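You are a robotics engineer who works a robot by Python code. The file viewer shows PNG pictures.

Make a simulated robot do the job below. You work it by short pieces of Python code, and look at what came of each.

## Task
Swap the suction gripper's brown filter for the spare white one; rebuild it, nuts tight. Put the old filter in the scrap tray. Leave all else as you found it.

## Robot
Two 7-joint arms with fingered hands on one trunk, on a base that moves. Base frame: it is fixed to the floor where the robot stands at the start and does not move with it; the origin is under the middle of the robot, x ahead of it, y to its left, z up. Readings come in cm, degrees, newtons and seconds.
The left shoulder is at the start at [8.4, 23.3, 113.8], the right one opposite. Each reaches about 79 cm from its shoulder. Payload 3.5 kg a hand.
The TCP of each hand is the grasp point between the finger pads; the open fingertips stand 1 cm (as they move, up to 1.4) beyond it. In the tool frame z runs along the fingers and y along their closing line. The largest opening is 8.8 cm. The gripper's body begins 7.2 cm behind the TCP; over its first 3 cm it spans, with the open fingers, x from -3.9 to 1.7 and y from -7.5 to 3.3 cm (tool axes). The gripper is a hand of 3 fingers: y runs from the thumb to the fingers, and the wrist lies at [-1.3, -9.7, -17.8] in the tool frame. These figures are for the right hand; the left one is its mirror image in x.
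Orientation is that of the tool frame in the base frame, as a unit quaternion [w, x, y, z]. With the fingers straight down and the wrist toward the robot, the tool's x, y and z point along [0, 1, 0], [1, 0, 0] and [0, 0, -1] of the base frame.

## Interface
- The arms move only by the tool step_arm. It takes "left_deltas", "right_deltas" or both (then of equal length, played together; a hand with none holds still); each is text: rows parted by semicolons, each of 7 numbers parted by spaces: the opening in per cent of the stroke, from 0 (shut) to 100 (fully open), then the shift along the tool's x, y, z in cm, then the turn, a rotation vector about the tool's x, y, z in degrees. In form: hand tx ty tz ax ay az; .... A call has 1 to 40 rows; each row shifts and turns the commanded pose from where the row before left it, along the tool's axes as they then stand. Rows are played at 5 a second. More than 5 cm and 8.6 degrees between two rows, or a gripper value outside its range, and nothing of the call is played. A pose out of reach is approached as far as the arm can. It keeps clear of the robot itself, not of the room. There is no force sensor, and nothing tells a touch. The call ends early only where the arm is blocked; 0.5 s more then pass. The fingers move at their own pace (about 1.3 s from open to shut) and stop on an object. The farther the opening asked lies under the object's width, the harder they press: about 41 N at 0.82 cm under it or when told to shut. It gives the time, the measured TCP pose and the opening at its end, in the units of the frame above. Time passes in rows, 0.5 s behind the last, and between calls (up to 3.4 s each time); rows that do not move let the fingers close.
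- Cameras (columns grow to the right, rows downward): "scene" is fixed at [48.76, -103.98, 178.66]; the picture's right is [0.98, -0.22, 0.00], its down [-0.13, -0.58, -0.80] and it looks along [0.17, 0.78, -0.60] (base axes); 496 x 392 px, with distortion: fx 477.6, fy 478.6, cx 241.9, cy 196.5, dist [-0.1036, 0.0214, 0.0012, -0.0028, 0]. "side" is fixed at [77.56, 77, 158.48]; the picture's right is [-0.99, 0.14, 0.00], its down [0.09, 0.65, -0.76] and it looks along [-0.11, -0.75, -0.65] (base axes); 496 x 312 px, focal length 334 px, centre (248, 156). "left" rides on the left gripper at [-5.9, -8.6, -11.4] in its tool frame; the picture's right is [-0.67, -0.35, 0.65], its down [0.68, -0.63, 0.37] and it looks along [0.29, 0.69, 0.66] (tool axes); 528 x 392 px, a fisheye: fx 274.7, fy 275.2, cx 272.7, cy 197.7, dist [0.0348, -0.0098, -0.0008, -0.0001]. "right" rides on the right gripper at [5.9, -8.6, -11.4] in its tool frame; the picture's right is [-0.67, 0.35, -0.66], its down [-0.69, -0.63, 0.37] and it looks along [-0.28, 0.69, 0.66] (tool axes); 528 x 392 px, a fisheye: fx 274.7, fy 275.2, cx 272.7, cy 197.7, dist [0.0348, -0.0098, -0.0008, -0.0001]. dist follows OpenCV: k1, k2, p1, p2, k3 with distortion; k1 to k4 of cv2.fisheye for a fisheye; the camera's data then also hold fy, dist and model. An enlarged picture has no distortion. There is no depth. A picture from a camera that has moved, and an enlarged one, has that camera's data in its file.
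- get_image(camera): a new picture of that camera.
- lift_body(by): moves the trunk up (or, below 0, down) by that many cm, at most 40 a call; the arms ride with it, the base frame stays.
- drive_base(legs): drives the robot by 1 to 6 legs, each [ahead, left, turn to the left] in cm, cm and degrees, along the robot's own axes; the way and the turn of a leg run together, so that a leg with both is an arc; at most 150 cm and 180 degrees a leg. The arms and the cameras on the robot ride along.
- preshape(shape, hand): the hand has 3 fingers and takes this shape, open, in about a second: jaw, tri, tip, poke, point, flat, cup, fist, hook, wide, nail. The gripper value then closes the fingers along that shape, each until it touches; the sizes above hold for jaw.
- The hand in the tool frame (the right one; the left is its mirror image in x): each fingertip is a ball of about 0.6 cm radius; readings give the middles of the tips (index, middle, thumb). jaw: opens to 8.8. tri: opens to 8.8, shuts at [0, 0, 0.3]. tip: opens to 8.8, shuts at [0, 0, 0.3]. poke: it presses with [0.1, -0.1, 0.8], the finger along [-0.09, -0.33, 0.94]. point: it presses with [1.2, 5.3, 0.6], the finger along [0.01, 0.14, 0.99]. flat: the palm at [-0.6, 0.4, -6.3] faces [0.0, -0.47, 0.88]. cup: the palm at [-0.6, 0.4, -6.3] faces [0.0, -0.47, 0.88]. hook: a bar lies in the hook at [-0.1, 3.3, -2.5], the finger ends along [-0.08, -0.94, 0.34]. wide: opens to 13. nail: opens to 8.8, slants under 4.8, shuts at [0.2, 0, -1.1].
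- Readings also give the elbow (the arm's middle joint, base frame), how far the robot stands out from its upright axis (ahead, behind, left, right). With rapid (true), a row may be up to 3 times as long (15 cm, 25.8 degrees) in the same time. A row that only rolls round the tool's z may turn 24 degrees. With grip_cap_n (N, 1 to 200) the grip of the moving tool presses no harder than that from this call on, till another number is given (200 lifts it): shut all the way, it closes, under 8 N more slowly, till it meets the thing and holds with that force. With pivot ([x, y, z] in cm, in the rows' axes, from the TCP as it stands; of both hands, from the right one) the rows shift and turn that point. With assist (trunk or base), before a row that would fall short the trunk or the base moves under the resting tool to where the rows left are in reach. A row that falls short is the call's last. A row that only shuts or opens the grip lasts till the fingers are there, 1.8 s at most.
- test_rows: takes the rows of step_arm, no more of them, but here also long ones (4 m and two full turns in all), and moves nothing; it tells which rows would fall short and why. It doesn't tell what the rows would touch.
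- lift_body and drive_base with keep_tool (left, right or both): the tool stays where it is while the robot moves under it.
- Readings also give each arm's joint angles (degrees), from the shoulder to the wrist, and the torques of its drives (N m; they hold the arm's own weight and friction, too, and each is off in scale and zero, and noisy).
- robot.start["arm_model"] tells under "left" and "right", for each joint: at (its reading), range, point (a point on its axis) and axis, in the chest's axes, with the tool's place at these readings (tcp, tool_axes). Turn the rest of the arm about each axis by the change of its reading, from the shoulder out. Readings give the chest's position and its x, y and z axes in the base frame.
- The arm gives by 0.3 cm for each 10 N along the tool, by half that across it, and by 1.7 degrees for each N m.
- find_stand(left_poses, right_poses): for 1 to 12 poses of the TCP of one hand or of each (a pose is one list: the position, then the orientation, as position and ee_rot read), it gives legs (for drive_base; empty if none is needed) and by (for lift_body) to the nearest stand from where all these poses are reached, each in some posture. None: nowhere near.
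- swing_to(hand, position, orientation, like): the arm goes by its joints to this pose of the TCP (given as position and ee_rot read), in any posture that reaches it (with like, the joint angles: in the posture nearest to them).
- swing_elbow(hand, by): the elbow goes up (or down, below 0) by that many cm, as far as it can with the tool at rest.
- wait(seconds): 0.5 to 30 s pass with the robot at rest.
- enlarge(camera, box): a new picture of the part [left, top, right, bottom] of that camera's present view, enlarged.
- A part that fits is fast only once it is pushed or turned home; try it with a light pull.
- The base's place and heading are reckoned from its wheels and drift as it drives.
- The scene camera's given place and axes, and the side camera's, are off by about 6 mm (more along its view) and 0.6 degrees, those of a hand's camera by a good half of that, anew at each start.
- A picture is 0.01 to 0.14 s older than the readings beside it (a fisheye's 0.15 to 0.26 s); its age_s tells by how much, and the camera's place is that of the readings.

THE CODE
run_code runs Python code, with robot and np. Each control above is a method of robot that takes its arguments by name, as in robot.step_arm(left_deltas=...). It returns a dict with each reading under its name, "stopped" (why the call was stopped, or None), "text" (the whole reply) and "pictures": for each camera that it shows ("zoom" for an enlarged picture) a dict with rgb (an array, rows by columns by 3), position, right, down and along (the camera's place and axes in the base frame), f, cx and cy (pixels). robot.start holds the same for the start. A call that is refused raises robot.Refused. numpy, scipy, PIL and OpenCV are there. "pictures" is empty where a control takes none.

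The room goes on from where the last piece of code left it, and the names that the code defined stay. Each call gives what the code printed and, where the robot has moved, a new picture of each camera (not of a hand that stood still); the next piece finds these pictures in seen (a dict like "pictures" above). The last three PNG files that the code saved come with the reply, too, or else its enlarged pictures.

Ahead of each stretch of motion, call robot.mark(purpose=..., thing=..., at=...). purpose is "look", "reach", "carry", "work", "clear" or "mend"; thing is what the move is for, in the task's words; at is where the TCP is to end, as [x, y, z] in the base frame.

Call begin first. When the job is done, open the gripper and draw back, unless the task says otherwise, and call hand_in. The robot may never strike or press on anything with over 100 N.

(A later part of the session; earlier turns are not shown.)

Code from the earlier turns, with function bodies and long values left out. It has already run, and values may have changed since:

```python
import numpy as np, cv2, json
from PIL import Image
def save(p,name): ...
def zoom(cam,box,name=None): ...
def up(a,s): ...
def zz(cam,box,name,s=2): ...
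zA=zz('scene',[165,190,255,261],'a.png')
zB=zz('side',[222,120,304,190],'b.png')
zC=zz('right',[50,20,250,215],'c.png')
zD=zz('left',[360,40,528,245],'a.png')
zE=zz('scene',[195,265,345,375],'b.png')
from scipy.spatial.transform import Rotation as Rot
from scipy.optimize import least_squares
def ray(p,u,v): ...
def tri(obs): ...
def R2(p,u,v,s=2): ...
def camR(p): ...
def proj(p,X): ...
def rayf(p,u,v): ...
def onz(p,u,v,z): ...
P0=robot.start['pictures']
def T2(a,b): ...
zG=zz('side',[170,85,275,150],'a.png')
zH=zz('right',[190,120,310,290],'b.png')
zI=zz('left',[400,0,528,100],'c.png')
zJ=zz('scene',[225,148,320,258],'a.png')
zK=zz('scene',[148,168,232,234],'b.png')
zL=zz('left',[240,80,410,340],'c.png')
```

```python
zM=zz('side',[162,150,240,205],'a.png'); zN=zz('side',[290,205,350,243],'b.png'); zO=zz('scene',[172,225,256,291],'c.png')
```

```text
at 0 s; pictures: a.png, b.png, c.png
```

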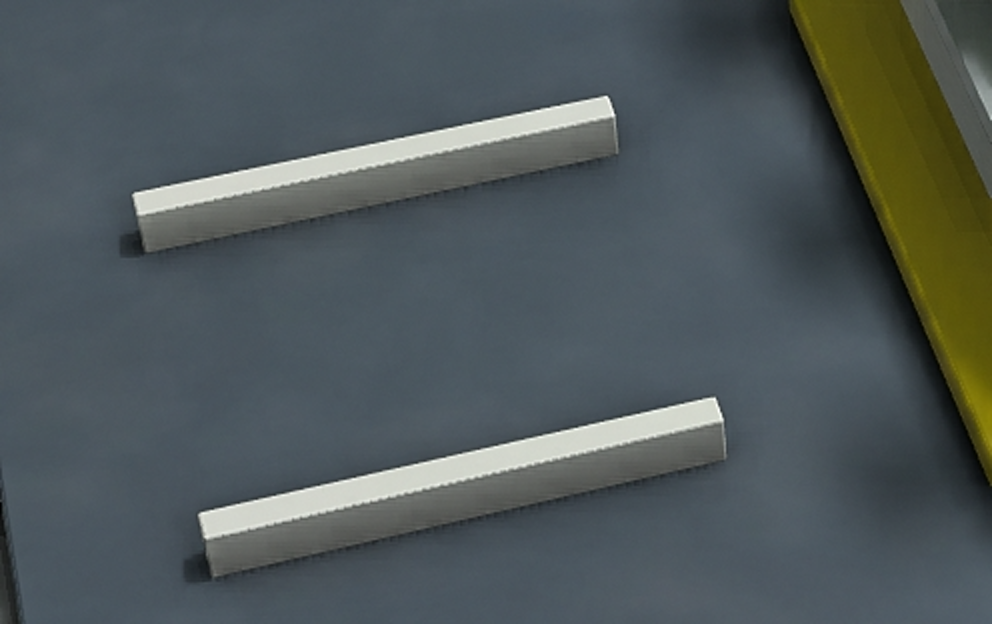

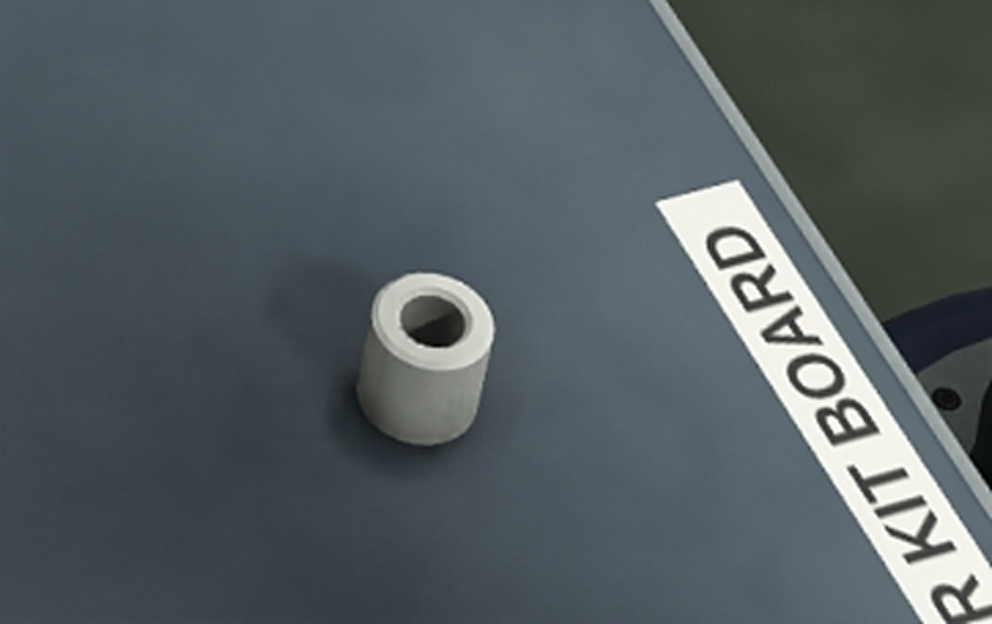

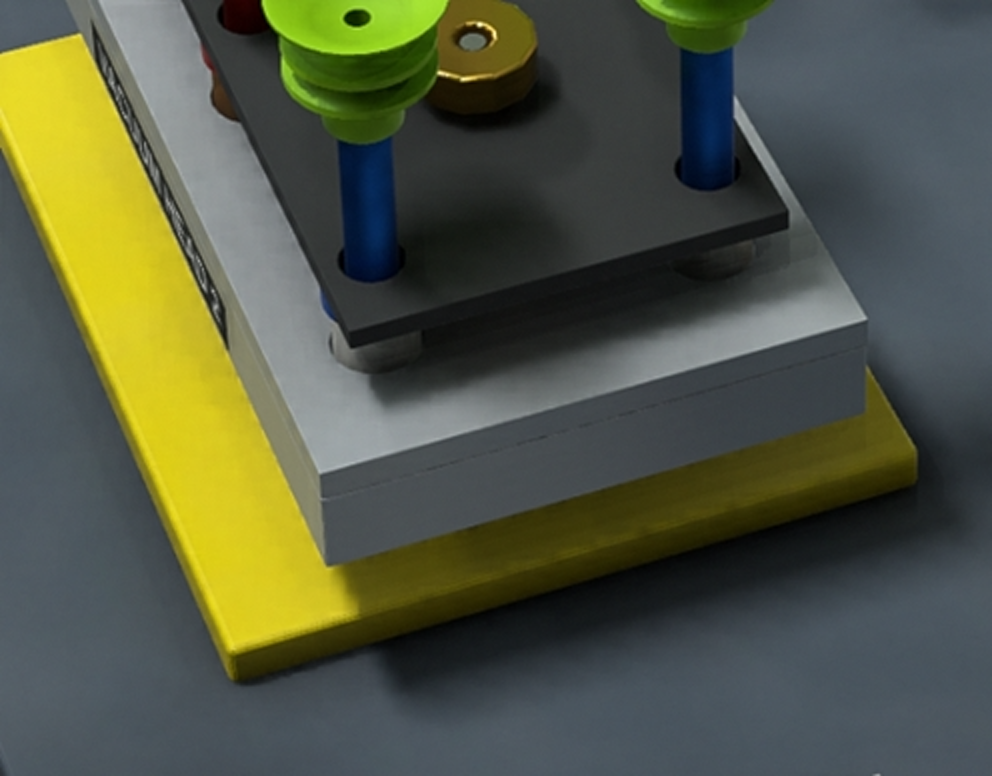

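```python
OBS=[]   # (name, cam, viewid, position, Rcam, ray in camera frame, sigma rad)
def refine_dark(p,u,v,r):
    g=p['rgb'].astype(float).mean(2); x0,y0=int(round(u)),int(round(v))
    w=g[max(y0-r,0):y0+r+1,max(x0-r,0):x0+r+1]
    bg=np.median(np.r_[w[0],w[-1],w[:,0],w[:,-1]]); lo=w.min()
    th=bg-0.35*(bg-lo)
    a=np.clip((th-w)/(0.2*(bg-lo))+0.5,0,1)
    n,lab=cv2.connectedComponents((a>0).astype(np.uint8)); l=lab[y0-max(y0-r,0),x0-max(x0-r,0)]
    if l==0: return u,v
    a=a*(lab==l); yy,xx=np.mgrid[:w.shape[0],:w.shape[1]]
    return max(x0-r,0)+(a*xx).sum()/a.sum(), max(y0-r,0)+(a*yy).sum()/a.sum()
def add(cam,p,pts,s=2,view=0,dark=('C','H'),sig=0.6,r=13):
    for n,(u,v) in pts.items():
        u,v=(u+.5)/s-.5,(v+.5)/s-.5; sg=sig
        if n[0] in dark:
            u2,v2=refine_dark(p,u,v,r)
            if np.hypot(u2-u,v2-v)<1.5: u,v=u2,v2; sg=sig*0.6
            else: print('no refine',cam,n,u2-u,v2-v)
        c=np.array([(u-p['cx'])/p['f'],(v-p['cy'])/p['f'],1]); nn=np.linalg.norm(c)
        OBS.append(dict(n=n,cam=cam,view=view,pos=np.array(p['position']),R=camR(p),c=c/nn,sig=np.hypot(sg/p['f']/nn,1.5e-4)))
add('scene',zA,dict(Cnm=(297,232),Cfm=(604,157),Cnr=(410,398),Cfr=(734,315),Mnl=(88,208),Mfr=(885,679),Qnl=(143,157),Qfl=(513,74),Qnr=(401,692),Qfr=(811,579)))
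add('scene',zK,dict(Cnl=(399,228),Cfl=(719,155),Spare=(165,286)))
add('scene',zO,dict(Mnr=(320,474)))
add('side',zB,dict(Cfm=(366,102),Cnm=(587,60),Cfl=(453,220),Cnl=(691,172),Mfl=(411,529),Mnl=(779,446),Mfr=(206,91),Qfl=(435,432),Qnl=(732,371),Qfr=(248,56)))
add('side',zG,dict(Cfr=(659,249),Cnr=(884,209),Pn1=(374,450),Pf1=(186,485),Pn2=(337,353),Pf2=(155,386),Pn3=(302,263),Pf3=(127,294),Hn1=(799,332),Hn2=(754,255),Hn3=(711,182),Hf3=(556,209),Knl3=(746,140),Kfl3=(484,184)))
add('side',zN,dict(Spare=(434,320)),sig=2)
add('scene',zE,dict(Pn1=(552,183),Pf1=(717,131),Pn2=(631,311),Pf2=(802,254),Pn3=(717,451),Pf3=(895,388),Hn1=(137,316),Hf1=(308,262),Hn2=(193,437),Hf2=(369,379),Hn3=(253,568),Hf3=(435,505),Knl3=(218,660),Kfl3=(534,549),Kn1=(51,280),Kf1=(338,190)))
add('right',zC,dict(Cnl=(428,375),Cfl=(585,304),Cnm=(671,614),Cfm=(777,520),Cnr=(896,751),Cfr=(967,645),Mnl=(238,530),Qnl=(318,499),Qfl=(516,397)))
add('right',zH,dict(Pn1=(508,337),Pf1=(563,214),Pn2=(640,444),Pf2=(684,318),Hn1=(378,734),Hf1=(452,561),Hn2=(525,829),Hf2=(584,656),Hf3=(706,743),Mnr=(148,473),Kn1=(267,753),Kf1=(408,456)))
add('left',zD,dict(Cnl=(247,752),Cfl=(63,661),Cnm=(460,554),Cfm=(238,495),Cnr=(690,259),Cfr=(405,249),Pn3=(698,12),Pf3=(525,33),Pn2=(587,141),Pf2=(430,149),Pn1=(482,265),Mnl=(303,961),Mfl=(54,797),Mnr=(841,398),Qnl=(286,886),Qfl=(78,762),Qnr=(763,379)))
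add('left',zI,dict(Hn1=(683,881),Hn2=(787,774),Hn3=(899,659),Hf2=(586,787),Hf3=(675,689),Kfl3=(652,650),Kn1=(708,937)),r=16)
add('left',zL,dict(Spare=(683,921)))
add('scene',zJ,dict(R1nl=(314,495),R1nr=(323,507),R1fl=(602,421),R1fr=(610,432),R2nl=(436,683),R2nr=(446,697),R2fl=(741,599),R2fr=(749,612)))
add('side',zM,dict(R1nr=(716,397),R1nl=(723,422),R1fr=(198,513),R1fl=(205,540),R2nr=(608,96),R2nl=(615,116),R2fr=(133,193),R2fl=(139,215)))
CAMS=['scene','side','left','right']
DEL={c:np.zeros(6) for c in CAMS}
def cpose(cam,pos,R,D=None):
    d=(D or DEL)[cam]; return pos+R@d[:3], R@Rot.from_rotvec(d[3:]).as_matrix()
EXTRA=[]
def BA(verbose=True,vs=(0.03,np.radians(0.06))):
    global DEL,PT,VD
    names=sorted({o['n'] for o in OBS if len({(q['cam'],q['view']) for q in OBS if q['n']==o['n']})>1})
    ob=[o for o in OBS if o['n'] in names]
    views=sorted({(o['cam'],o['view']) for o in ob if o['cam'] in('left','right')})
    X0=[]
    for n in names:
        L=[]
        for o in ob:
            if o['n']==n: a,b=cpose(o['cam'],o['pos'],o['R']); L.append((a,b@o['c']))
        X0.append(tri(L)[0])
    ni=np.array([names.index(o['n']) for o in ob]); ci=np.array([CAMS.index(o['cam']) for o in ob])
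    vi=np.array([views.index((o['cam'],o['view']))+1 if o['cam'] in('left','right') else 0 for o in ob])
    pos=np.array([o['pos'] for o in ob]); Rn=np.array([o['R'] for o in ob]); cc=np.array([o['c'] for o in ob]); sg=np.array([o['sig'] for o in ob])
    e1=np.cross(cc,[0,1,0]); e1/=np.linalg.norm(e1,axis=1)[:,None]; e2=np.cross(cc,e1)
    pri=np.array([[.4,.4,.6]+[np.radians(.45)]*3]*2+[[.22,.22,.33]+[np.radians(.25)]*3]*2)
    nv=len(views)
    def f(x):
        D=x[:24].reshape(4,6); V=np.vstack([np.zeros(6),x[24:24+6*nv].reshape(nv,6)]); X=x[24+6*nv:].reshape(-1,3)
        d=D[ci]+V[vi]
        q=np.einsum('nji,nj->ni',Rn,X[ni]-pos)-d[:,:3]
        q=Rot.from_rotvec(-d[:,3:]).apply(q); q/=np.linalg.norm(q,axis=1)[:,None]
        r=[(q*e1).sum(1)/sg,(q*e2).sum(1)/sg,(D/pri).ravel(),(V[1:]/np.array([vs[0]]*3+[vs[1]]*3)).ravel()]
        for pre in 'CPHMQKRT':
            ii=[i for i,n in enumerate(names) if n[0]==pre]
            if len(ii)>1: r.append((X[ii,2]-X[ii,2].mean())/0.015)
        for e in EXTRA: r.append(np.atleast_1d(e(dict(zip(CAMS,D)),dict(zip(names,X)))))
        return np.concatenate(r)
    x0=np.r_[np.concatenate([DEL[c] for c in CAMS]),np.zeros(6*nv),np.ravel(X0)]
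    s=least_squares(f,x0,loss='soft_l1',f_scale=2,x_scale='jac')
    DEL={c:s.x[6*i:6*i+6] for i,c in enumerate(CAMS)}; PT=dict(zip(names,s.x[24+6*nv:].reshape(-1,3)))
    VD=dict(zip(views,s.x[24:24+6*nv].reshape(nv,6)))
    r=f(s.x); n=len(ob); e=np.hypot(r[:n],r[n:2*n]); sd=np.sqrt(np.diag(np.linalg.inv(s.jac.T@s.jac)))
    if verbose:
        print('rms',np.sqrt((e**2).mean()/2),'worst',[(ob[i]['n'],ob[i]['cam'],ob[i]['view'],round(e[i],1)) for i in np.argsort(-e)[:6]])
        for i,c in enumerate(CAMS): print(c,DEL[c][:3],np.degrees(DEL[c][3:]),'sd',sd[6*i:6*i+3],np.degrees(sd[6*i+3:6*i+6]))
        print('sd pt0',sd[24+6*nv:27+6*nv])
BA()
for n in PT: print(n,PT[n])
```

```text
rms 0.7300412866567405 worst [('Cfm', 'scene', 0, np.float64(3.8)), ('Cnm', 'scene', 0, np.float64(3.6)), ('Cfm', 'side', 0, np.float64(3.5)), ('Cnm', 'side', 0, np.float64(3.0)), ('Cfm', 'right', 0, np.float64(2.5)), ('Cnm', 'right', 0, np.float64(2.4))]
scene [-0.169  0.248  1.577] [-0.26   0.312  0.115] sd [0.301 0.248 0.673] [0.091 0.113 0.102]
side [ 0.084 -0.613  1.428] [0.019 0.173 0.218] sd [0.276 0.264 0.537] [0.076 0.11  0.106]
left [-0.137  0.085 -0.009] [-0.34   0.048  0.038] sd [0.172 0.164 0.197] [0.126 0.115 0.107]
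right [ 0.085 -0.059  0.105] [ 0.072 -0.04  -0.101] sd [0.163 0.175 0.197] [0.131 0.111 0.117]
sd pt0 [0.208 0.182 0.232]
Cfl [ 64.167   5.359 100.643]
Cfm [65.562 -3.368 99.023]
Cfr [ 67.028 -12.112 100.636]
Cnl [ 56.419   4.099 100.637]
Cnm [57.81  -4.631 99.017]
Cnr [ 59.267 -13.381 100.636]
Hf1 [ 66.385 -26.655  85.927]
Hf2 [ 67.343 -32.479  85.929]
Hf3 [ 68.293 -38.304  85.929]
Hn1 [ 59.597 -27.761  85.927]
Hn2 [ 60.557 -33.586  85.927]
Hn3 [ 61.511 -39.401  85.927]
Kf1 [ 68.341 -23.372  85.894]
Kfl3 [ 71.183 -40.784  85.894]
Kn1 [ 56.725 -25.282  85.888]
Knl3 [ 59.603 -42.647  85.894]
Mfl [65.975  9.101 91.29 ]
Mfr [ 69.958 -15.103  91.294]
Mnl [53.442  7.056 91.29 ]
Mnr [ 57.42  -17.15   91.289]
Pf1 [ 84.137 -22.734  84.788]
Pf2 [ 85.257 -29.502  84.787]
Pf3 [ 86.373 -36.29   84.786]
Pn1 [ 76.878 -23.935  84.787]
Pn2 [ 77.975 -30.708  84.786]
Pn3 [ 79.079 -37.49   84.784]
Qfl [64.968  7.327 93.699]
Qfr [ 68.445 -13.829  93.698]
Qnl [54.959  5.774 93.703]
Qnr [ 58.419 -15.48   93.699]
R1fl [88.659  7.374 85.462]
R1fr [88.825  6.448 85.468]
R1nl [75.151  5.166 85.463]
R1nr [75.278  4.237 85.467]
R2fl [90.715 -5.277 85.463]
R2fr [90.861 -6.168 85.468]
R2nl [77.194 -7.462 85.468]
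R2nr [77.349 -8.361 85.469]
Spare [51.263 23.163 86.043]
at 0 s; pictures: none, as the robot has not moved
```

```python
for o in OBS:
    if o['n'] in('Cnm','Cfm'): o['n']='D'+o['n'][1:]
BA()
for n in PT: print(n,PT[n])
def dd(a,b):
    v=PT[b]-PT[a]; return round(np.linalg.norm(v[:2]),3), round(np.degrees(np.arctan2(v[1],v[0])),2)
for a,b in [('Cnl','Cfl'),('Dnm','Dfm'),('Cnr','Cfr'),('Cnr','Cnl'),('Cfr','Cfl'),('Pn1','Pf1'),('Pn3','Pn1'),('Hn1','Hf1'),('Hn3','Hn1'),('Mnl','Mfl'),('Mnr','Mnl'),('Qnl','Qfl'),('Qnr','Qnl'),('R1nl','R1fl'),('R2nl','R1nl')]: print(a,b,dd(a,b))
```

```text
rms 0.43510605962985693 worst [('Qnl', 'left', 0, np.float64(2.3)), ('Mnl', 'left', 0, np.float64(1.7)), ('Qfl', 'right', 0, np.float64(1.6)), ('Qfl', 'scene', 0, np.float64(1.5)), ('Qnl', 'side', 0, np.float64(1.4)), ('R2fl', 'scene', 0, np.float64(1.4))]
scene [0.09  0.365 0.216] [-0.305  0.343  0.111] sd [0.286 0.246 0.451] [0.084 0.11  0.098]
side [-0.179 -0.258  0.361] [-0.01   0.167  0.24 ] sd [0.27  0.235 0.383] [0.069 0.108 0.102]
left [-0.242  0.222  0.012] [-0.34   0.044  0.04 ] sd [0.174 0.168 0.192] [0.122 0.11  0.105]
right [0.103 0.108 0.064] [ 0.062 -0.039 -0.099] sd [0.162 0.172 0.194] [0.125 0.107 0.114]
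sd pt0 [0.194 0.18  0.214]
Cfl [ 64.41    5.478 100.322]
Cfr [ 67.305 -12.201 100.32 ]
Cnl [ 56.562   4.204 100.32 ]
Cnr [ 59.444 -13.479 100.319]
Dfm [65.858 -3.355 98.535]
Dnm [58.002 -4.636 98.536]
Hf1 [ 66.664 -26.93   85.383]
Hf2 [ 67.633 -32.827  85.385]
Hf3 [ 68.596 -38.725  85.385]
Hn1 [ 59.79  -28.048  85.383]
Hn2 [ 60.761 -33.946  85.383]
Hn3 [ 61.727 -39.832  85.383]
Kf1 [ 68.647 -23.605  85.349]
Kfl3 [ 71.523 -41.235  85.348]
Kn1 [ 56.881 -25.538  85.343]
Knl3 [ 59.792 -43.117  85.348]
Mfl [66.252  9.271 90.818]
Mfr [ 70.285 -15.233  90.822]
Mnl [53.561  7.202 90.817]
Mnr [ 57.584 -17.303  90.818]
Pf1 [ 84.647 -22.965  84.23 ]
Pf2 [ 85.781 -29.818  84.228]
Pf3 [ 86.911 -36.693  84.228]
Pn1 [ 77.293 -24.179  84.228]
Pn2 [ 78.404 -31.037  84.228]
Pn3 [ 79.522 -37.904  84.226]
Qfl [65.232  7.473 93.258]
Qfr [ 68.752 -13.942  93.258]
Qnl [55.096  5.904 93.262]
Qnr [ 58.596 -15.611  93.259]
R1fl [89.234  7.508 84.914]
R1fr [89.402  6.57  84.921]
R1nl [75.55   5.279 84.916]
R1nr [75.679  4.339 84.92 ]
R2fl [91.314 -5.3   84.916]
R2fr [91.462 -6.203 84.921]
R2nl [77.617 -7.506 84.92 ]
R2nr [77.774 -8.416 84.922]
Spare [51.359 23.512 85.487]
Cnl Cfl (np.float64(7.95), np.float64(9.22))
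Dnm Dfm (np.float64(7.96), np.float64(9.26))
Cnr Cfr (np.float64(7.964), np.float64(9.23))
Cnr Cnl (np.float64(17.916), np.float64(99.26))
Cfr Cfl (np.float64(17.914), np.float64(99.3))
Pn1 Pf1 (np.float64(7.454), np.float64(9.38))
Pn3 Pn1 (np.float64(13.905), np.float64(99.22))
Hn1 Hf1 (np.float64(6.964), np.float64(9.24))
Hn3 Hn1 (np.float64(11.942), np.float64(99.33))
Mnl Mfl (np.float64(12.859), np.float64(9.26))
Mnr Mnl (np.float64(24.833), np.float64(99.32))
Qnl Qfl (np.float64(10.257), np.float64(8.8))
Qnr Qnl (np.float64(21.798), np.float64(99.24))
R1nl R1fl (np.float64(13.864), np.float64(9.25))
R2nl R1nl (np.float64(12.951), np.float64(99.18))
at 0 s; pictures: none, as the robot has not moved
```

```python
def L(X,a,b): return np.linalg.norm((X[a]-X[b])[:2])
EXTRA=[lambda D,X:np.array([L(X,'Cnr','Cnl')-18,L(X,'Cfr','Cfl')-18,L(X,'Cnl','Cfl')-8,L(X,'Cnr','Cfr')-8,L(X,'Pn1','Pn3')-14,L(X,'Pf1','Pf3')-14,L(X,'Hn1','Hn3')-12,L(X,'Hf1','Hf3')-12])/0.015]
BA()
for n in PT: print(n,PT[n])
def corr(p,cam):
    q=dict(p); a,b=cpose(cam,np.array(p['position']),camR(p)); q['position']=a; q['right'],q['down'],q['along']=b.T; return q
def circ(c,r,n=72):
    t=np.linspace(0,2*np.pi,n); return np.array(c)+np.stack([r*np.cos(t),r*np.sin(t),0*t],1)
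def overlay(p,cam,curves,name=None,s=2,pts=()):
    q=corr(p,cam); im=up(p['rgb'],s).copy()
    for c in curves:
        col=(255,0,255)
        if isinstance(c,tuple): c,col=c
        uv=(proj(q,c)+.5)*s-.5
        cv2.polylines(im,[np.round(uv*16).astype(np.int32)],False,col,1,cv2.LINE_AA,4)
    for X in pts:
        uv=(proj(q,X)[0]+.5)*s-.5; cv2.drawMarker(im,tuple(np.round(uv).astype(int).tolist()),(255,0,0),cv2.MARKER_CROSS,9,1)
    if name: Image.fromarray(im).save(name)
    return im
def axis_rz(p,cam,xy,u,v,s=2):
    # silhouette point -> radius and height about a vertical axis
    q=corr(p,cam); d=rayf(q,(u+.5)/s-.5,(v+.5)/s-.5); o=q['position']; t=((np.array(xy[:2])-o[:2])@d[:2])/(d[:2]@d[:2]); X=o+t*d
    return round(np.linalg.norm(X[:2]-xy[:2]),3),round(X[2],3)
def front_z(p,cam,xy,r,u,v,s=2):
    q=corr(p,cam); d=rayf(q,(u+.5)/s-.5,(v+.5)/s-.5); o=q['position']; t=((np.array(xy[:2])-o[:2])@d[:2])/(d[:2]@d[:2])-r/np.linalg.norm(d[:2]); return round((o+t*d)[2],3)
def zat(cam,X,half,pic=None):
    p=pic or robot.get_image(camera=cam)['pictures'][cam]
    u,v=proj(corr(p,cam),X)[0]; H,W=p['rgb'].shape[:2]
    hx=half; hy=half*(H/W if cam in('scene','side') else 1)
    u=np.clip(u,hx,W-hx); v=np.clip(v,hy,H-hy)
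    return zoom(cam,[int(round(u-hx)),int(round(v-hy)),int(round(u+hx)),int(round(v+hy))])
z1=zat('scene',PT['Cfr']-[0,0,3],34); Image.fromarray(up(z1['rgb'],3)).save('a.png'); print(z1['f'])
```

```text
rms 0.43830173189147315 worst [('Qnl', 'left', 0, np.float64(2.3)), ('Mnl', 'left', 0, np.float64(1.8)), ('Qfl', 'right', 0, np.float64(1.7)), ('Qfl', 'scene', 0, np.float64(1.5)), ('Qnl', 'side', 0, np.float64(1.4)), ('R2fl', 'scene', 0, np.float64(1.4))]
scene [ 0.19   0.453 -0.274] [-0.305  0.352  0.11 ] sd [0.278 0.239 0.223] [0.083 0.111 0.098]
side [-0.282 -0.098 -0.027] [-0.014  0.167  0.248] sd [0.265 0.194 0.232] [0.067 0.109 0.102]
left [-0.279  0.282  0.026] [-0.333  0.04   0.044] sd [0.178 0.166 0.192] [0.122 0.109 0.106]
right [0.103 0.176 0.056] [ 0.064 -0.042 -0.096] sd [0.164 0.172 0.196] [0.125 0.106 0.114]
sd pt0 [0.184 0.18  0.184]
Cfl [ 64.511   5.532 100.178]
Cfr [ 67.413 -12.233 100.177]
Cnl [ 56.618   4.249 100.177]
Cnr [ 59.516 -13.516 100.175]
Dfm [65.961 -3.345 98.383]
Dnm [58.068 -4.631 98.383]
Hf1 [ 66.77  -27.031  85.169]
Hf2 [ 67.743 -32.953  85.171]
Hf3 [ 68.708 -38.875  85.171]
Hn1 [ 59.863 -28.151  85.169]
Hn2 [ 60.838 -34.077  85.169]
Hn3 [ 61.807 -39.992  85.168]
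Kf1 [ 68.762 -23.688  85.134]
Kfl3 [ 71.65  -41.402  85.134]
Kn1 [ 56.941 -25.63   85.128]
Knl3 [ 59.863 -43.291  85.133]
Mfl [66.359  9.34  90.63 ]
Mfr [ 70.408 -15.279  90.634]
Mnl [53.608  7.263 90.629]
Mnr [ 57.647 -17.357  90.629]
Pf1 [ 84.836 -23.039  84.012]
Pf2 [ 85.975 -29.932  84.01 ]
Pf3 [ 87.112 -36.851  84.01 ]
Pn1 [ 77.447 -24.256  84.01 ]
Pn2 [ 78.564 -31.156  84.009]
Pn3 [ 79.689 -38.073  84.007]
Qfl [65.333  7.534 93.081]
Qfr [ 68.868 -13.981  93.081]
Qnl [55.149  5.959 93.085]
Qnr [ 58.663 -15.658  93.082]
R1fl [89.449  7.565 84.7  ]
R1fr [89.618  6.623 84.706]
R1nl [75.701  5.329 84.702]
R1nr [75.83   4.384 84.705]
R2fl [91.537 -5.302 84.702]
R2fr [91.686 -6.209 84.707]
R2nl [77.776 -7.516 84.706]
R2nr [77.934 -8.43  84.708]
Spare [51.399 23.65  85.272]
3433.1
at 0 s; pictures: a.png
```

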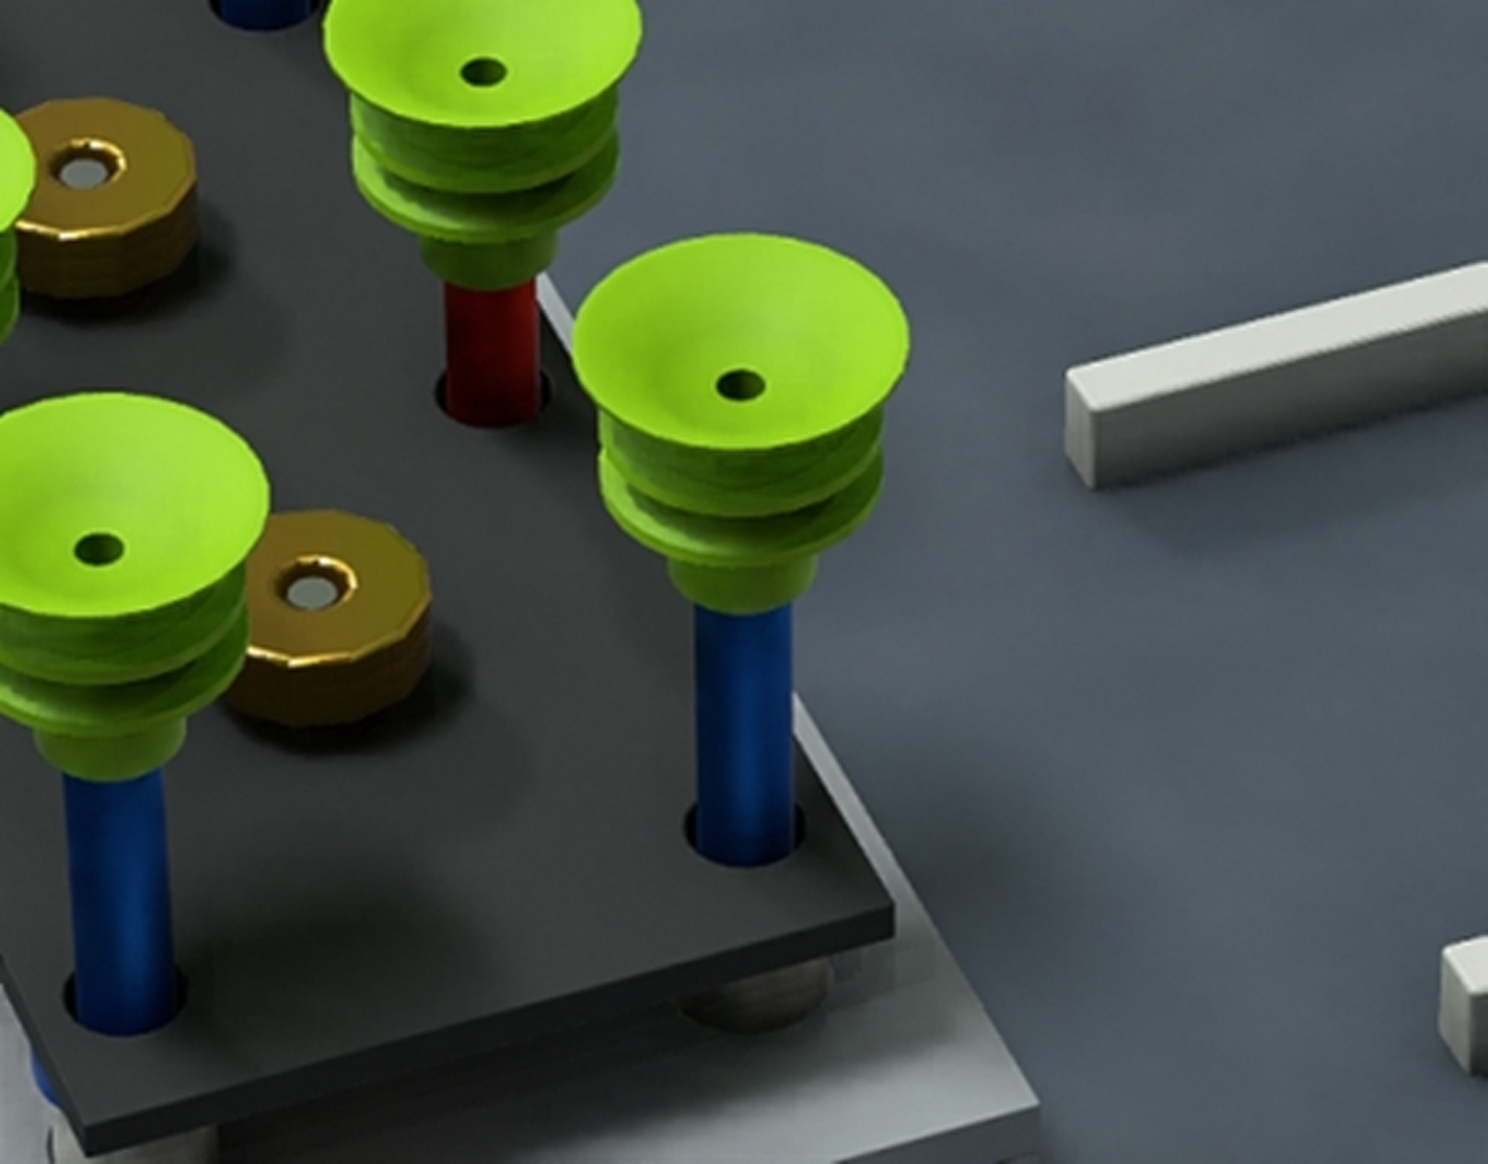

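```python
c=PT['Cfr']
for n,(u,v) in dict(rimL=(572,341),rimR=(909,341),bel1L=(598,425),bel1R=(884,420),bel2L=(599,465),bel2R=(884,462),neckL=(669,565),neckR=(815,565),stemL=(695,700),stemR=(792,700),holeL=(716,385),holeR=(765,385),phL=(684,828),phR=(805,828)).items(): print(n,axis_rz(z1,'scene',c,u,v,3))
print('rim',front_z(z1,'scene',c,2.0,741,448,3),'b1 lower',front_z(z1,'scene',c,1.7,741,516,3),'b1 up',front_z(z1,'scene',c,1.7,741,500,3),'b2 up',front_z(z1,'scene',c,1.7,741,548,3),'b2 low',front_z(z1,'scene',c,1.7,741,565,3),'neck bottom',front_z(z1,'scene',c,0.9,742,613,3))
CEN=np.mean([PT[k] for k in('Cfl','Cfr','Cnl','Cnr')],0); v=PT['Cfl']+PT['Cnl']-PT['Cfr']-PT['Cnr']; YAW=np.degrees(np.arctan2(v[1],v[0]))-90
A=np.array([np.cos(np.radians(YAW)),np.sin(np.radians(YAW)),0]); B=np.array([-A[1],A[0],0]); print(CEN,YAW)
nr=CEN-4.5*B
for n,(u,v) in dict(nutR=(431,590),nutRb=(431,650),holeL=(273,585),holeR=(356,585),studL=(288,593),studR=(338,593),far=(320,510)).items(): print(n,axis_rz(z1,'scene',nr,u,v,3))
print('nut top',front_z(z1,'scene',nr,1.4,318,660,3),'bottom',front_z(z1,'scene',nr,1.4,320,727,3))
print('plate bottom',axis_rz(z1,'scene',PT['Qfr'],894,937,3),axis_rz(z1,'scene',PT['Qfr'],894,902,3))
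print('rail',axis_rz(z1,'scene',PT['R2nr'],1095,490,3),axis_rz(z1,'scene',PT['R2nr'],1093,411,3))
s=PT['Spare']
for n,(u,v) in dict(L=(372,320),R=(495,326),hl=(401,320),hr=(467,321),Lb=(358,392)).items(): print('spare',n,axis_rz(zN,'side',s,u,v))
print(front_z(zN,'side',s,0.9,420,445), front_z(zK,'scene',s,0.9,171,365),axis_rz(zK,'scene',s,128,288),axis_rz(zK,'scene',s,203,286))
z2=zat('scene',PT['Pn2'],30); Image.fromarray(up(z2['rgb'],2)).save('a.png')
z3=zat('scene',[58,-4.6,91.5],25); Image.fromarray(up(z3['rgb'],2)).save('b.png')
z4=zoom('scene',[335,150,385,190]); Image.fromarray(up(z4['rgb'],2)).save('c.png')
```

```text
rimL (np.float64(1.963), np.float64(100.924))
rimR (np.float64(2.022), np.float64(100.849))
bel1L (np.float64(1.68), np.float64(99.615))
bel1R (np.float64(1.723), np.float64(99.627))
bel2L (np.float64(1.68), np.float64(98.993))
bel2R (np.float64(1.722), np.float64(98.974))
neckL (np.float64(0.869), np.float64(97.386))
neckR (np.float64(0.888), np.float64(97.35))
stemL (np.float64(0.585), np.float64(95.213))
stemR (np.float64(0.595), np.float64(95.189))
holeL (np.float64(0.27), np.float64(100.182))
holeR (np.float64(0.312), np.float64(100.171))
phL (np.float64(0.748), np.float64(93.126))
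phR (np.float64(0.738), np.float64(93.094))
rim 100.884 b1 lower 99.586 b1 up 99.833 b2 up 99.09 b2 low 98.826 neck bottom 97.38
[ 62.015  -3.992 100.177] 9.270282073501122
nutR (np.float64(1.479), np.float64(94.565))
nutRb (np.float64(1.451), np.float64(93.578))
holeL (np.float64(0.472), np.float64(94.761))
holeR (np.float64(0.553), np.float64(94.693))
studL (np.float64(0.292), np.float64(94.617))
studR (np.float64(0.326), np.float64(94.575))
far (np.float64(0.151), np.float64(95.937))
nut top 94.716 bottom 93.619
plate bottom (np.float64(0.03), np.float64(92.572)) (np.float64(0.031), np.float64(93.15))
rail (np.float64(5.047), np.float64(93.332)) (np.float64(5.086), np.float64(94.644))
spare L (np.float64(0.954), np.float64(84.909))
spare R (np.float64(0.998), np.float64(85.532))
spare hl (np.float64(0.495), np.float64(85.079))
spare hr (np.float64(0.545), np.float64(85.468))
spare Lb (np.float64(0.948), np.float64(82.969))
83.134 83.183 (np.float64(1.023), np.float64(85.35)) (np.float64(1.03), np.float64(85.114))
at 0 s; pictures: a.png, b.png, c.png
```

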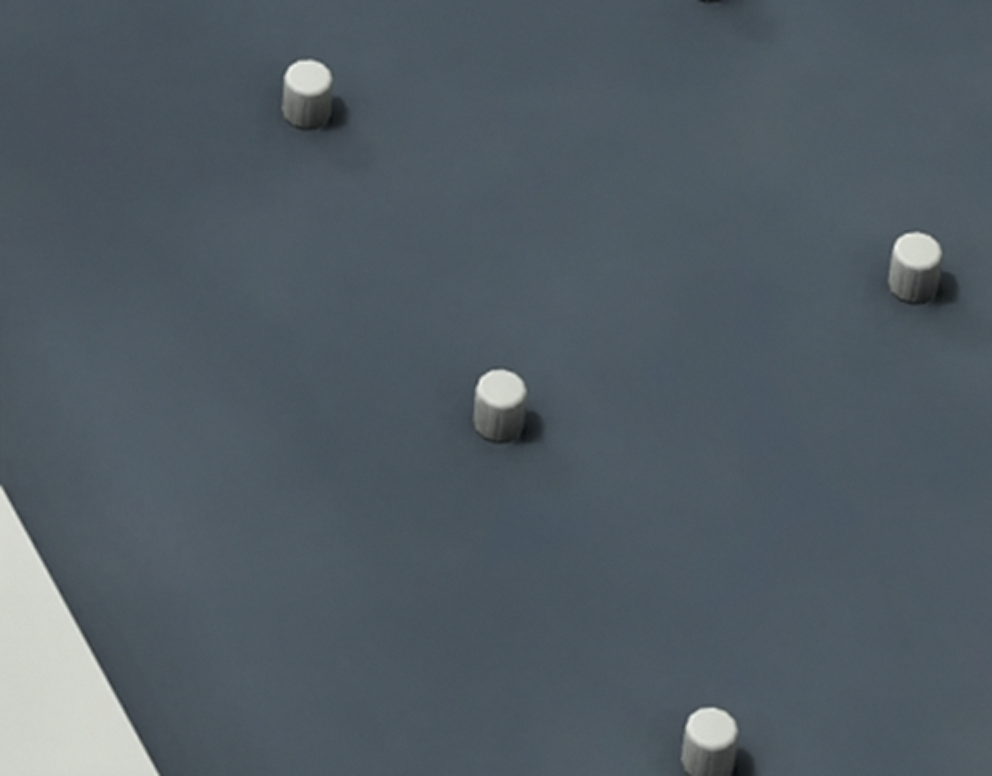

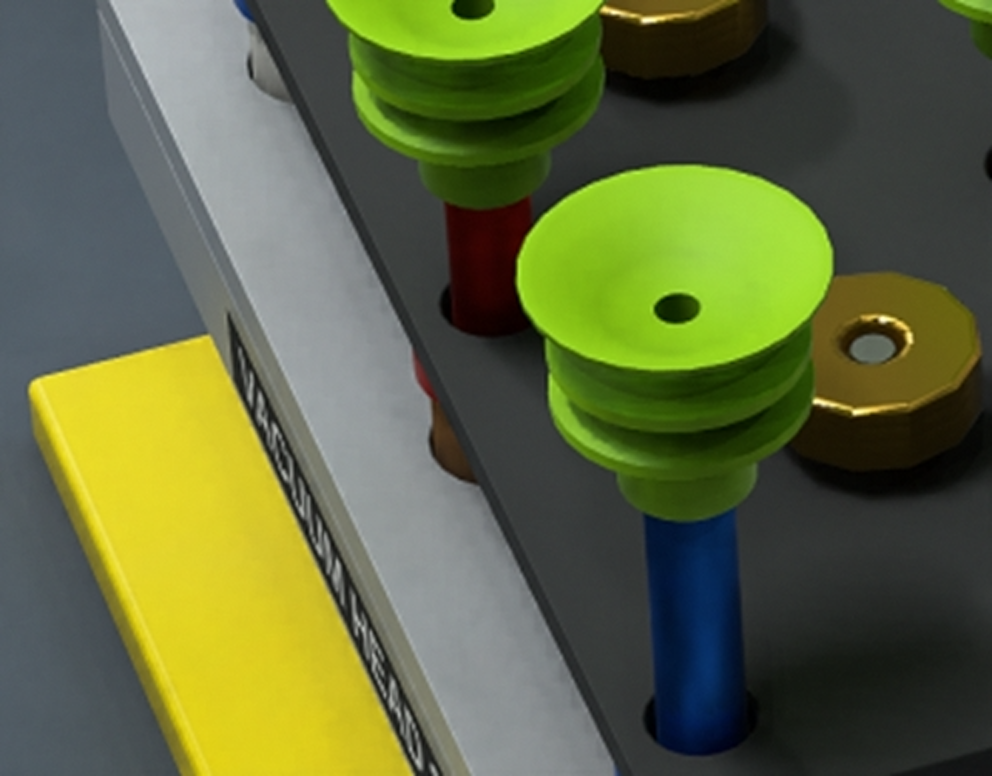

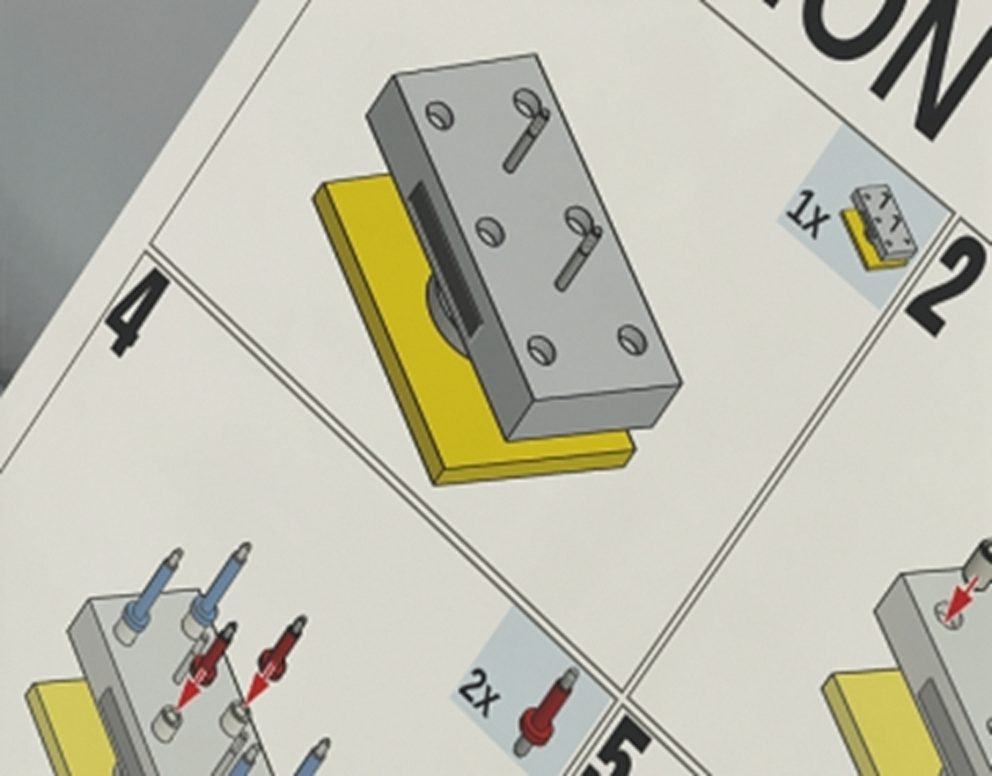

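```python
z1=zoom('scene',[70,135,170,225]); Image.fromarray(up(z1['rgb'],2)).save('a.png')
z2=zoom('side',[290,20,410,115]); Image.fromarray(up(z2['rgb'],2)).save('b.png')
z3=zoom('scene',[0,200,240,392]); Image.fromarray(up(z3['rgb'],2)).save('c.png')
sc=corr(P0['scene'],'scene'); sd=corr(P0['side'],'side')
print('table corner',onz(sd,379,279,82.6),onz(sd,231,93,82.6),'mat',onz(sd,367,265,83.2),onz(sd,232,96,83.2), onz(sc,393,325,83.2),onz(sc,213,391,83.2))
print('tray',[onz(corr(zJ,'scene'),u/2,v/2,86.2) for u,v in [(168,85),(365,43),(482,195),(277,245)]],onz(corr(zJ,'scene'),280/2,296/2,83.2))
print('card',tri([(sc['position'],rayf(sc,361,129)),(sd['position'],rayf(sd,60,151))]),tri([(sc['position'],rayf(sc,457,207)),(sd['position'],rayf(sd,74,72))]),onz(sc,312,206,82.6),onz(sc,388,299,82.6))
```

```text
table corner [40.189 39.869 82.6  ] [ 66.273 -53.88   82.6  ] mat [41.803 36.163 83.2  ] [ 66.21  -50.232  83.2  ] [101.959 -41.27   83.2  ] [ 55.447 -48.498  83.2  ]
tray [array([75.532, 36.716, 86.2  ]), array([86.236, 38.406, 86.2  ]), array([88.404, 23.767, 86.2  ]), array([77.812, 21.882, 86.2  ])] [77.959 21.856 83.2  ]
card (array([112.599,  11.078, 108.351]), [0.08497333308386659, 0.08497333308386656]) (array([119.191, -30.071, 108.627]), [0.15185898966534392, 0.1518589896653768]) [98.405  9.079 82.6  ] [104.868 -32.805  82.6  ]
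at 0 s; pictures: a.png, b.png, c.png
```

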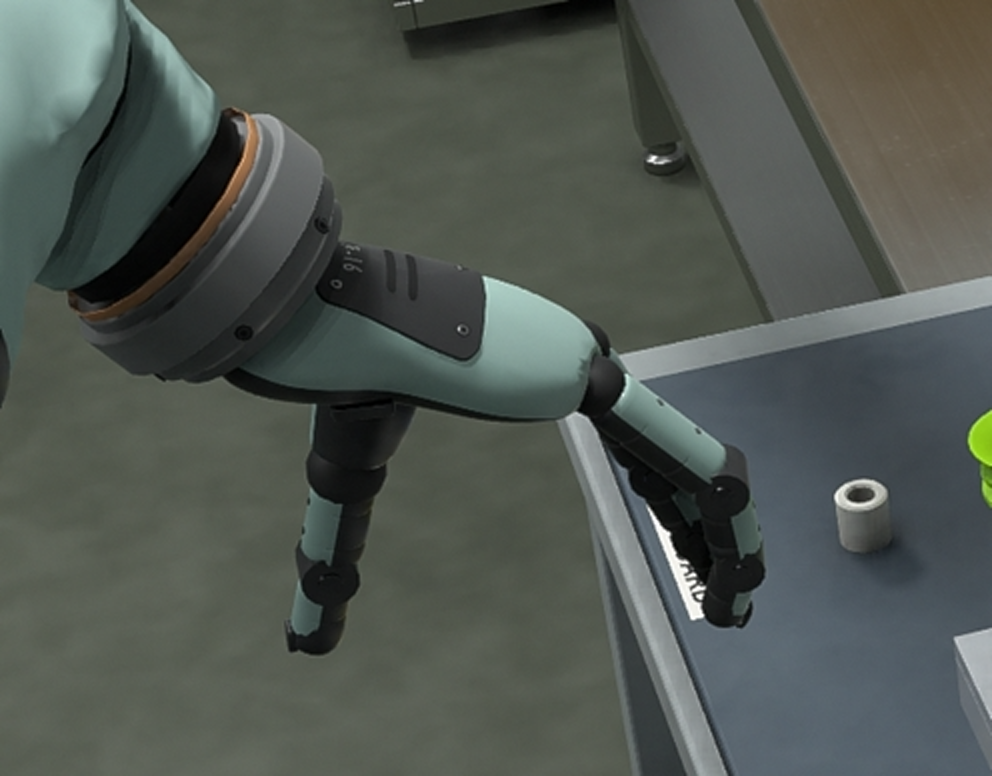

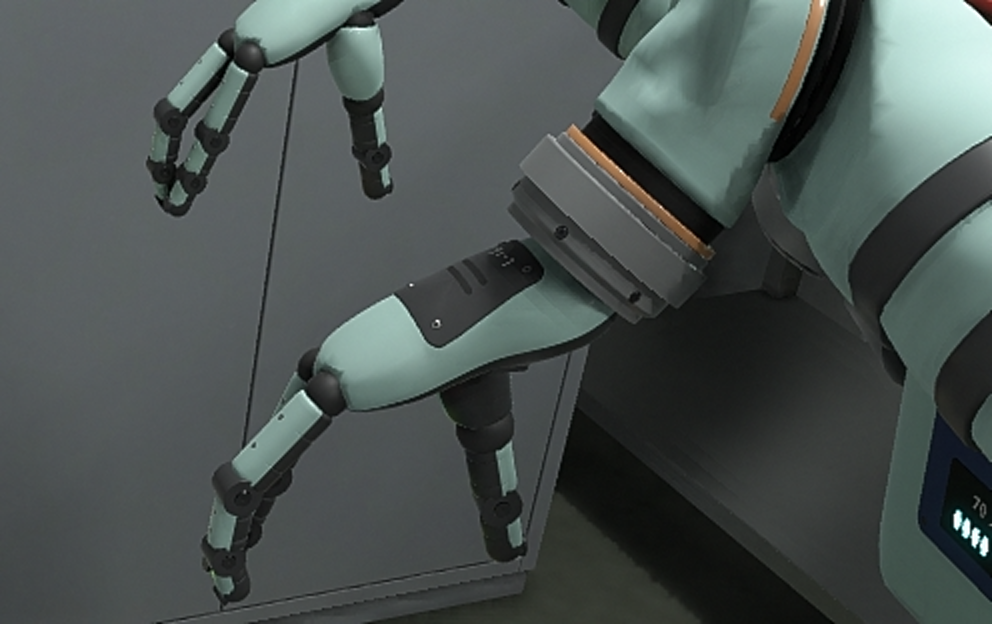

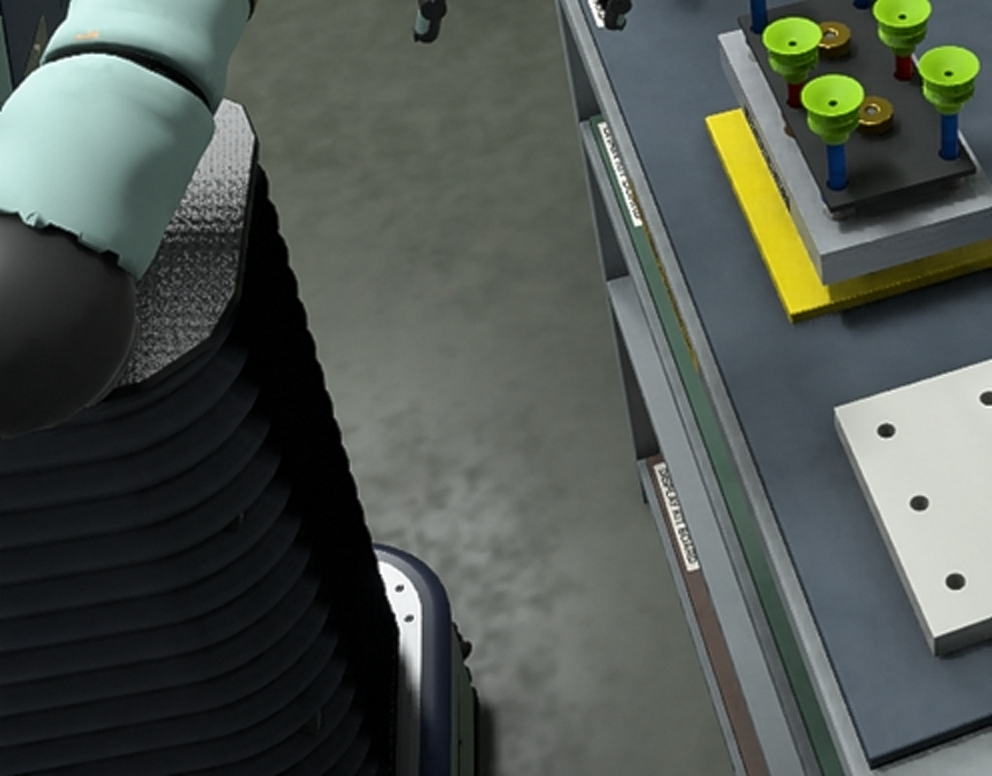

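```python
AM=robot.start['arm_model']
R0=np.array([[0,1,0],[1,0,0],[0,0,-1.]])
def Rz(a): return Rot.from_euler('z',a,degrees=True).as_matrix()
def Ry(psi): return Rz(psi)@R0
def quat(R): x,y,z,w=Rot.from_matrix(R).as_quat(); return [float(w),float(x),float(y),float(z)]
def q2R(q): return Rot.from_quat([q[1],q[2],q[3],q[0]]).as_matrix()
def rod(a,t):
    K=np.array([[0,-a[2],a[1]],[a[2],0,-a[0]],[-a[1],a[0],0]]); return np.eye(3)+np.sin(t)*K+(1-np.cos(t))*K@K
AMn={h:dict(at=np.array(m['at']),pt=np.array(m['point']),ax=np.array(m['axis'])/np.linalg.norm(m['axis'],axis=1)[:,None],tcp=np.array(m['tcp']),R=np.array(m['tool_axes']).T,rng=np.array(m['range'])) for h,m in AM.items()}
def FK(h,q):
    m=AMn[h]; R=np.eye(3); t=np.zeros(3); P=[];Ax=[]
    for i in range(7):
        P.append(R@m['pt'][i]+t); Ax.append(R@m['ax'][i])
        Ri=rod(m['ax'][i],np.radians(q[i]-m['at'][i])); t=t+R@(m['pt'][i]-Ri@m['pt'][i]); R=R@Ri
    return R@m['tcp']+t,R@m['R'],np.array(P),np.array(Ax)
def IK(h,p,R,q0,it=60):
    m=AMn[h]; q=np.array(q0,float); lo,hi=m['rng'][:,0]+3,m['rng'][:,1]-3
    for k in range(it):
        t,Rt,P,Ax=FK(h,q); e=np.r_[p-t,20*Rot.from_matrix(R@Rt.T).as_rotvec()]
        if np.linalg.norm(e)<0.02: break
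        J=np.vstack([np.cross(Ax,t-P).T,20*Ax.T]); w=np.ones(7)
        for _ in range(2):
            Jw=J*w; dq=np.degrees(w*(Jw.T@np.linalg.solve(Jw@Jw.T+1.0*np.eye(6),e)))
            w=np.where(((q<=lo+1e-6)&(dq<0))|((q>=hi-1e-6)&(dq>0)),0,w)
        dq*=min(1,15/max(np.abs(dq).max(),1e-9)); q=np.clip(q+dq,lo,hi)
    return q,np.linalg.norm(e)
CH0=np.array(robot.start['chest position']); CR0=np.array(robot.start['chest axes']).T
def chest(stand):
    x,y,th,dz=stand; return Rz(th)@CH0+[x,y,dz],Rz(th)@CR0
def IKw(h,p,R,ch,q0): return IK(h,ch[1].T@(np.array(p)-ch[0]),ch[1].T@R,q0)
def yawrange(h,p,ch,psi0=9):
    q=AMn[h]['at'].copy(); t,R,_,_=FK(h,q); p0=ch[0]+ch[1]@t
    for s in np.linspace(0,1,8): q,e=IKw(h,p0+(np.array(p)-p0)*s,Ry(psi0*s),ch,q)
    if e>0.1: return None
    out=[]
    for sg in(-1,1):
        qq=q.copy(); a=psi0
        while abs(a-psi0)<300:
            q2,e=IKw(h,p,Ry(a+sg*6),ch,qq)
            if e>0.1: break
            qq=q2; a+=sg*6
        out.append(a)
    return out
NR=CEN-4.5*B; NL=CEN+4.5*B
T=dict(nutR=('right',[*NR[:2],94.5]),nutL=('right',[*NL[:2],94.5]),nutLl=('left',[*NL[:2],94.5]),Pf3=('right',[*PT['Pf3'][:2],85.4]),Pf1=('right',[*PT['Pf1'][:2],85.4]),Cnl=('right',[*PT['Cnl'][:2],103]),rail=('left',[83.7,-0.4,85]),railr=('right',[83.7,-0.4,85]),spare=('left',[51.4,23.6,84.8]),tray=('left',[82,30,86]),filt=('left',[58,-4.6,91.6]))
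for st in [(0,0,0,0),(12,-6,0,0),(14,-10,9,0),(14,-10,9,-8),(10,-10,0,-8)]:
    print(st,{k:yawrange(h,p,chest(st)) for k,(h,p) in T.items()})
rp=[[*map(float,p),*quat(Ry(YAW))] for k,(h,p) in T.items() if h=='right']; lp=[[*map(float,p),*quat(Ry(YAW))] for k,(h,p) in T.items() if h=='left']
print(robot.find_stand(left_poses=lp,right_poses=rp)['text'])
print(onz(corr(z3,'scene'),450/2,620/2,28),onz(corr(z3,'scene'),478/2,760/2,20),onz(corr(z3,'scene'),255/2,150/2,88))
```

```text
(0, 0, 0, 0) {'nutR': [-93, 33], 'nutL': [-75, 39], 'nutLl': [-105, 75], 'Pf3': None, 'Pf1': None, 'Cnl': [-81, 45], 'rail': None, 'railr': None, 'spare': [-165, 69], 'tray': None, 'filt': [-117, 75]}
(12, -6, 0, 0) {'nutR': [-291, 57], 'nutL': [-117, 63], 'nutLl': [-147, 81], 'Pf3': None, 'Pf1': [-45, 9], 'Cnl': [-111, 63], 'rail': [-45, 27], 'railr': None, 'spare': [-291, 99], 'tray': [-39, 75], 'filt': [-165, 75]}
(14, -10, 9, 0) {'nutR': [-291, 63], 'nutL': [-291, 69], 'nutLl': [-147, 87], 'Pf3': [-75, 9], 'Pf1': [-75, 27], 'Cnl': [-291, 75], 'rail': [-27, 21], 'railr': [-15, 33], 'spare': [-291, 51], 'tray': [-21, 63], 'filt': [-159, 81]}
(14, -10, 9, -8) {'nutR': [-291, 57], 'nutL': [-291, 63], 'nutLl': [-129, 81], 'Pf3': [-81, 9], 'Pf1': [-81, 21], 'Cnl': [-99, 69], 'rail': [-39, 27], 'railr': [-21, 33], 'spare': [-123, 57], 'tray': [-21, 69], 'filt': [-141, 75]}
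(10, -10, 0, -8) {'nutR': [-111, 51], 'nutL': [-75, 57], 'nutLl': [-129, 81], 'Pf3': None, 'Pf1': None, 'Cnl': [-69, 57], 'rail': [-39, 27], 'railr': None, 'spare': [-117, 63], 'tray': [-21, 63], 'filt': [-141, 81]}
legs: [[15.0, -7.5, 0.0], [0.0, 0.0, 15.0]]
by: -10.0
[23.353  5.747 28.   ] [24.515 -3.909 20.   ] [19.719  4.668 88.   ]
at 0 s; pictures: scene, side
```

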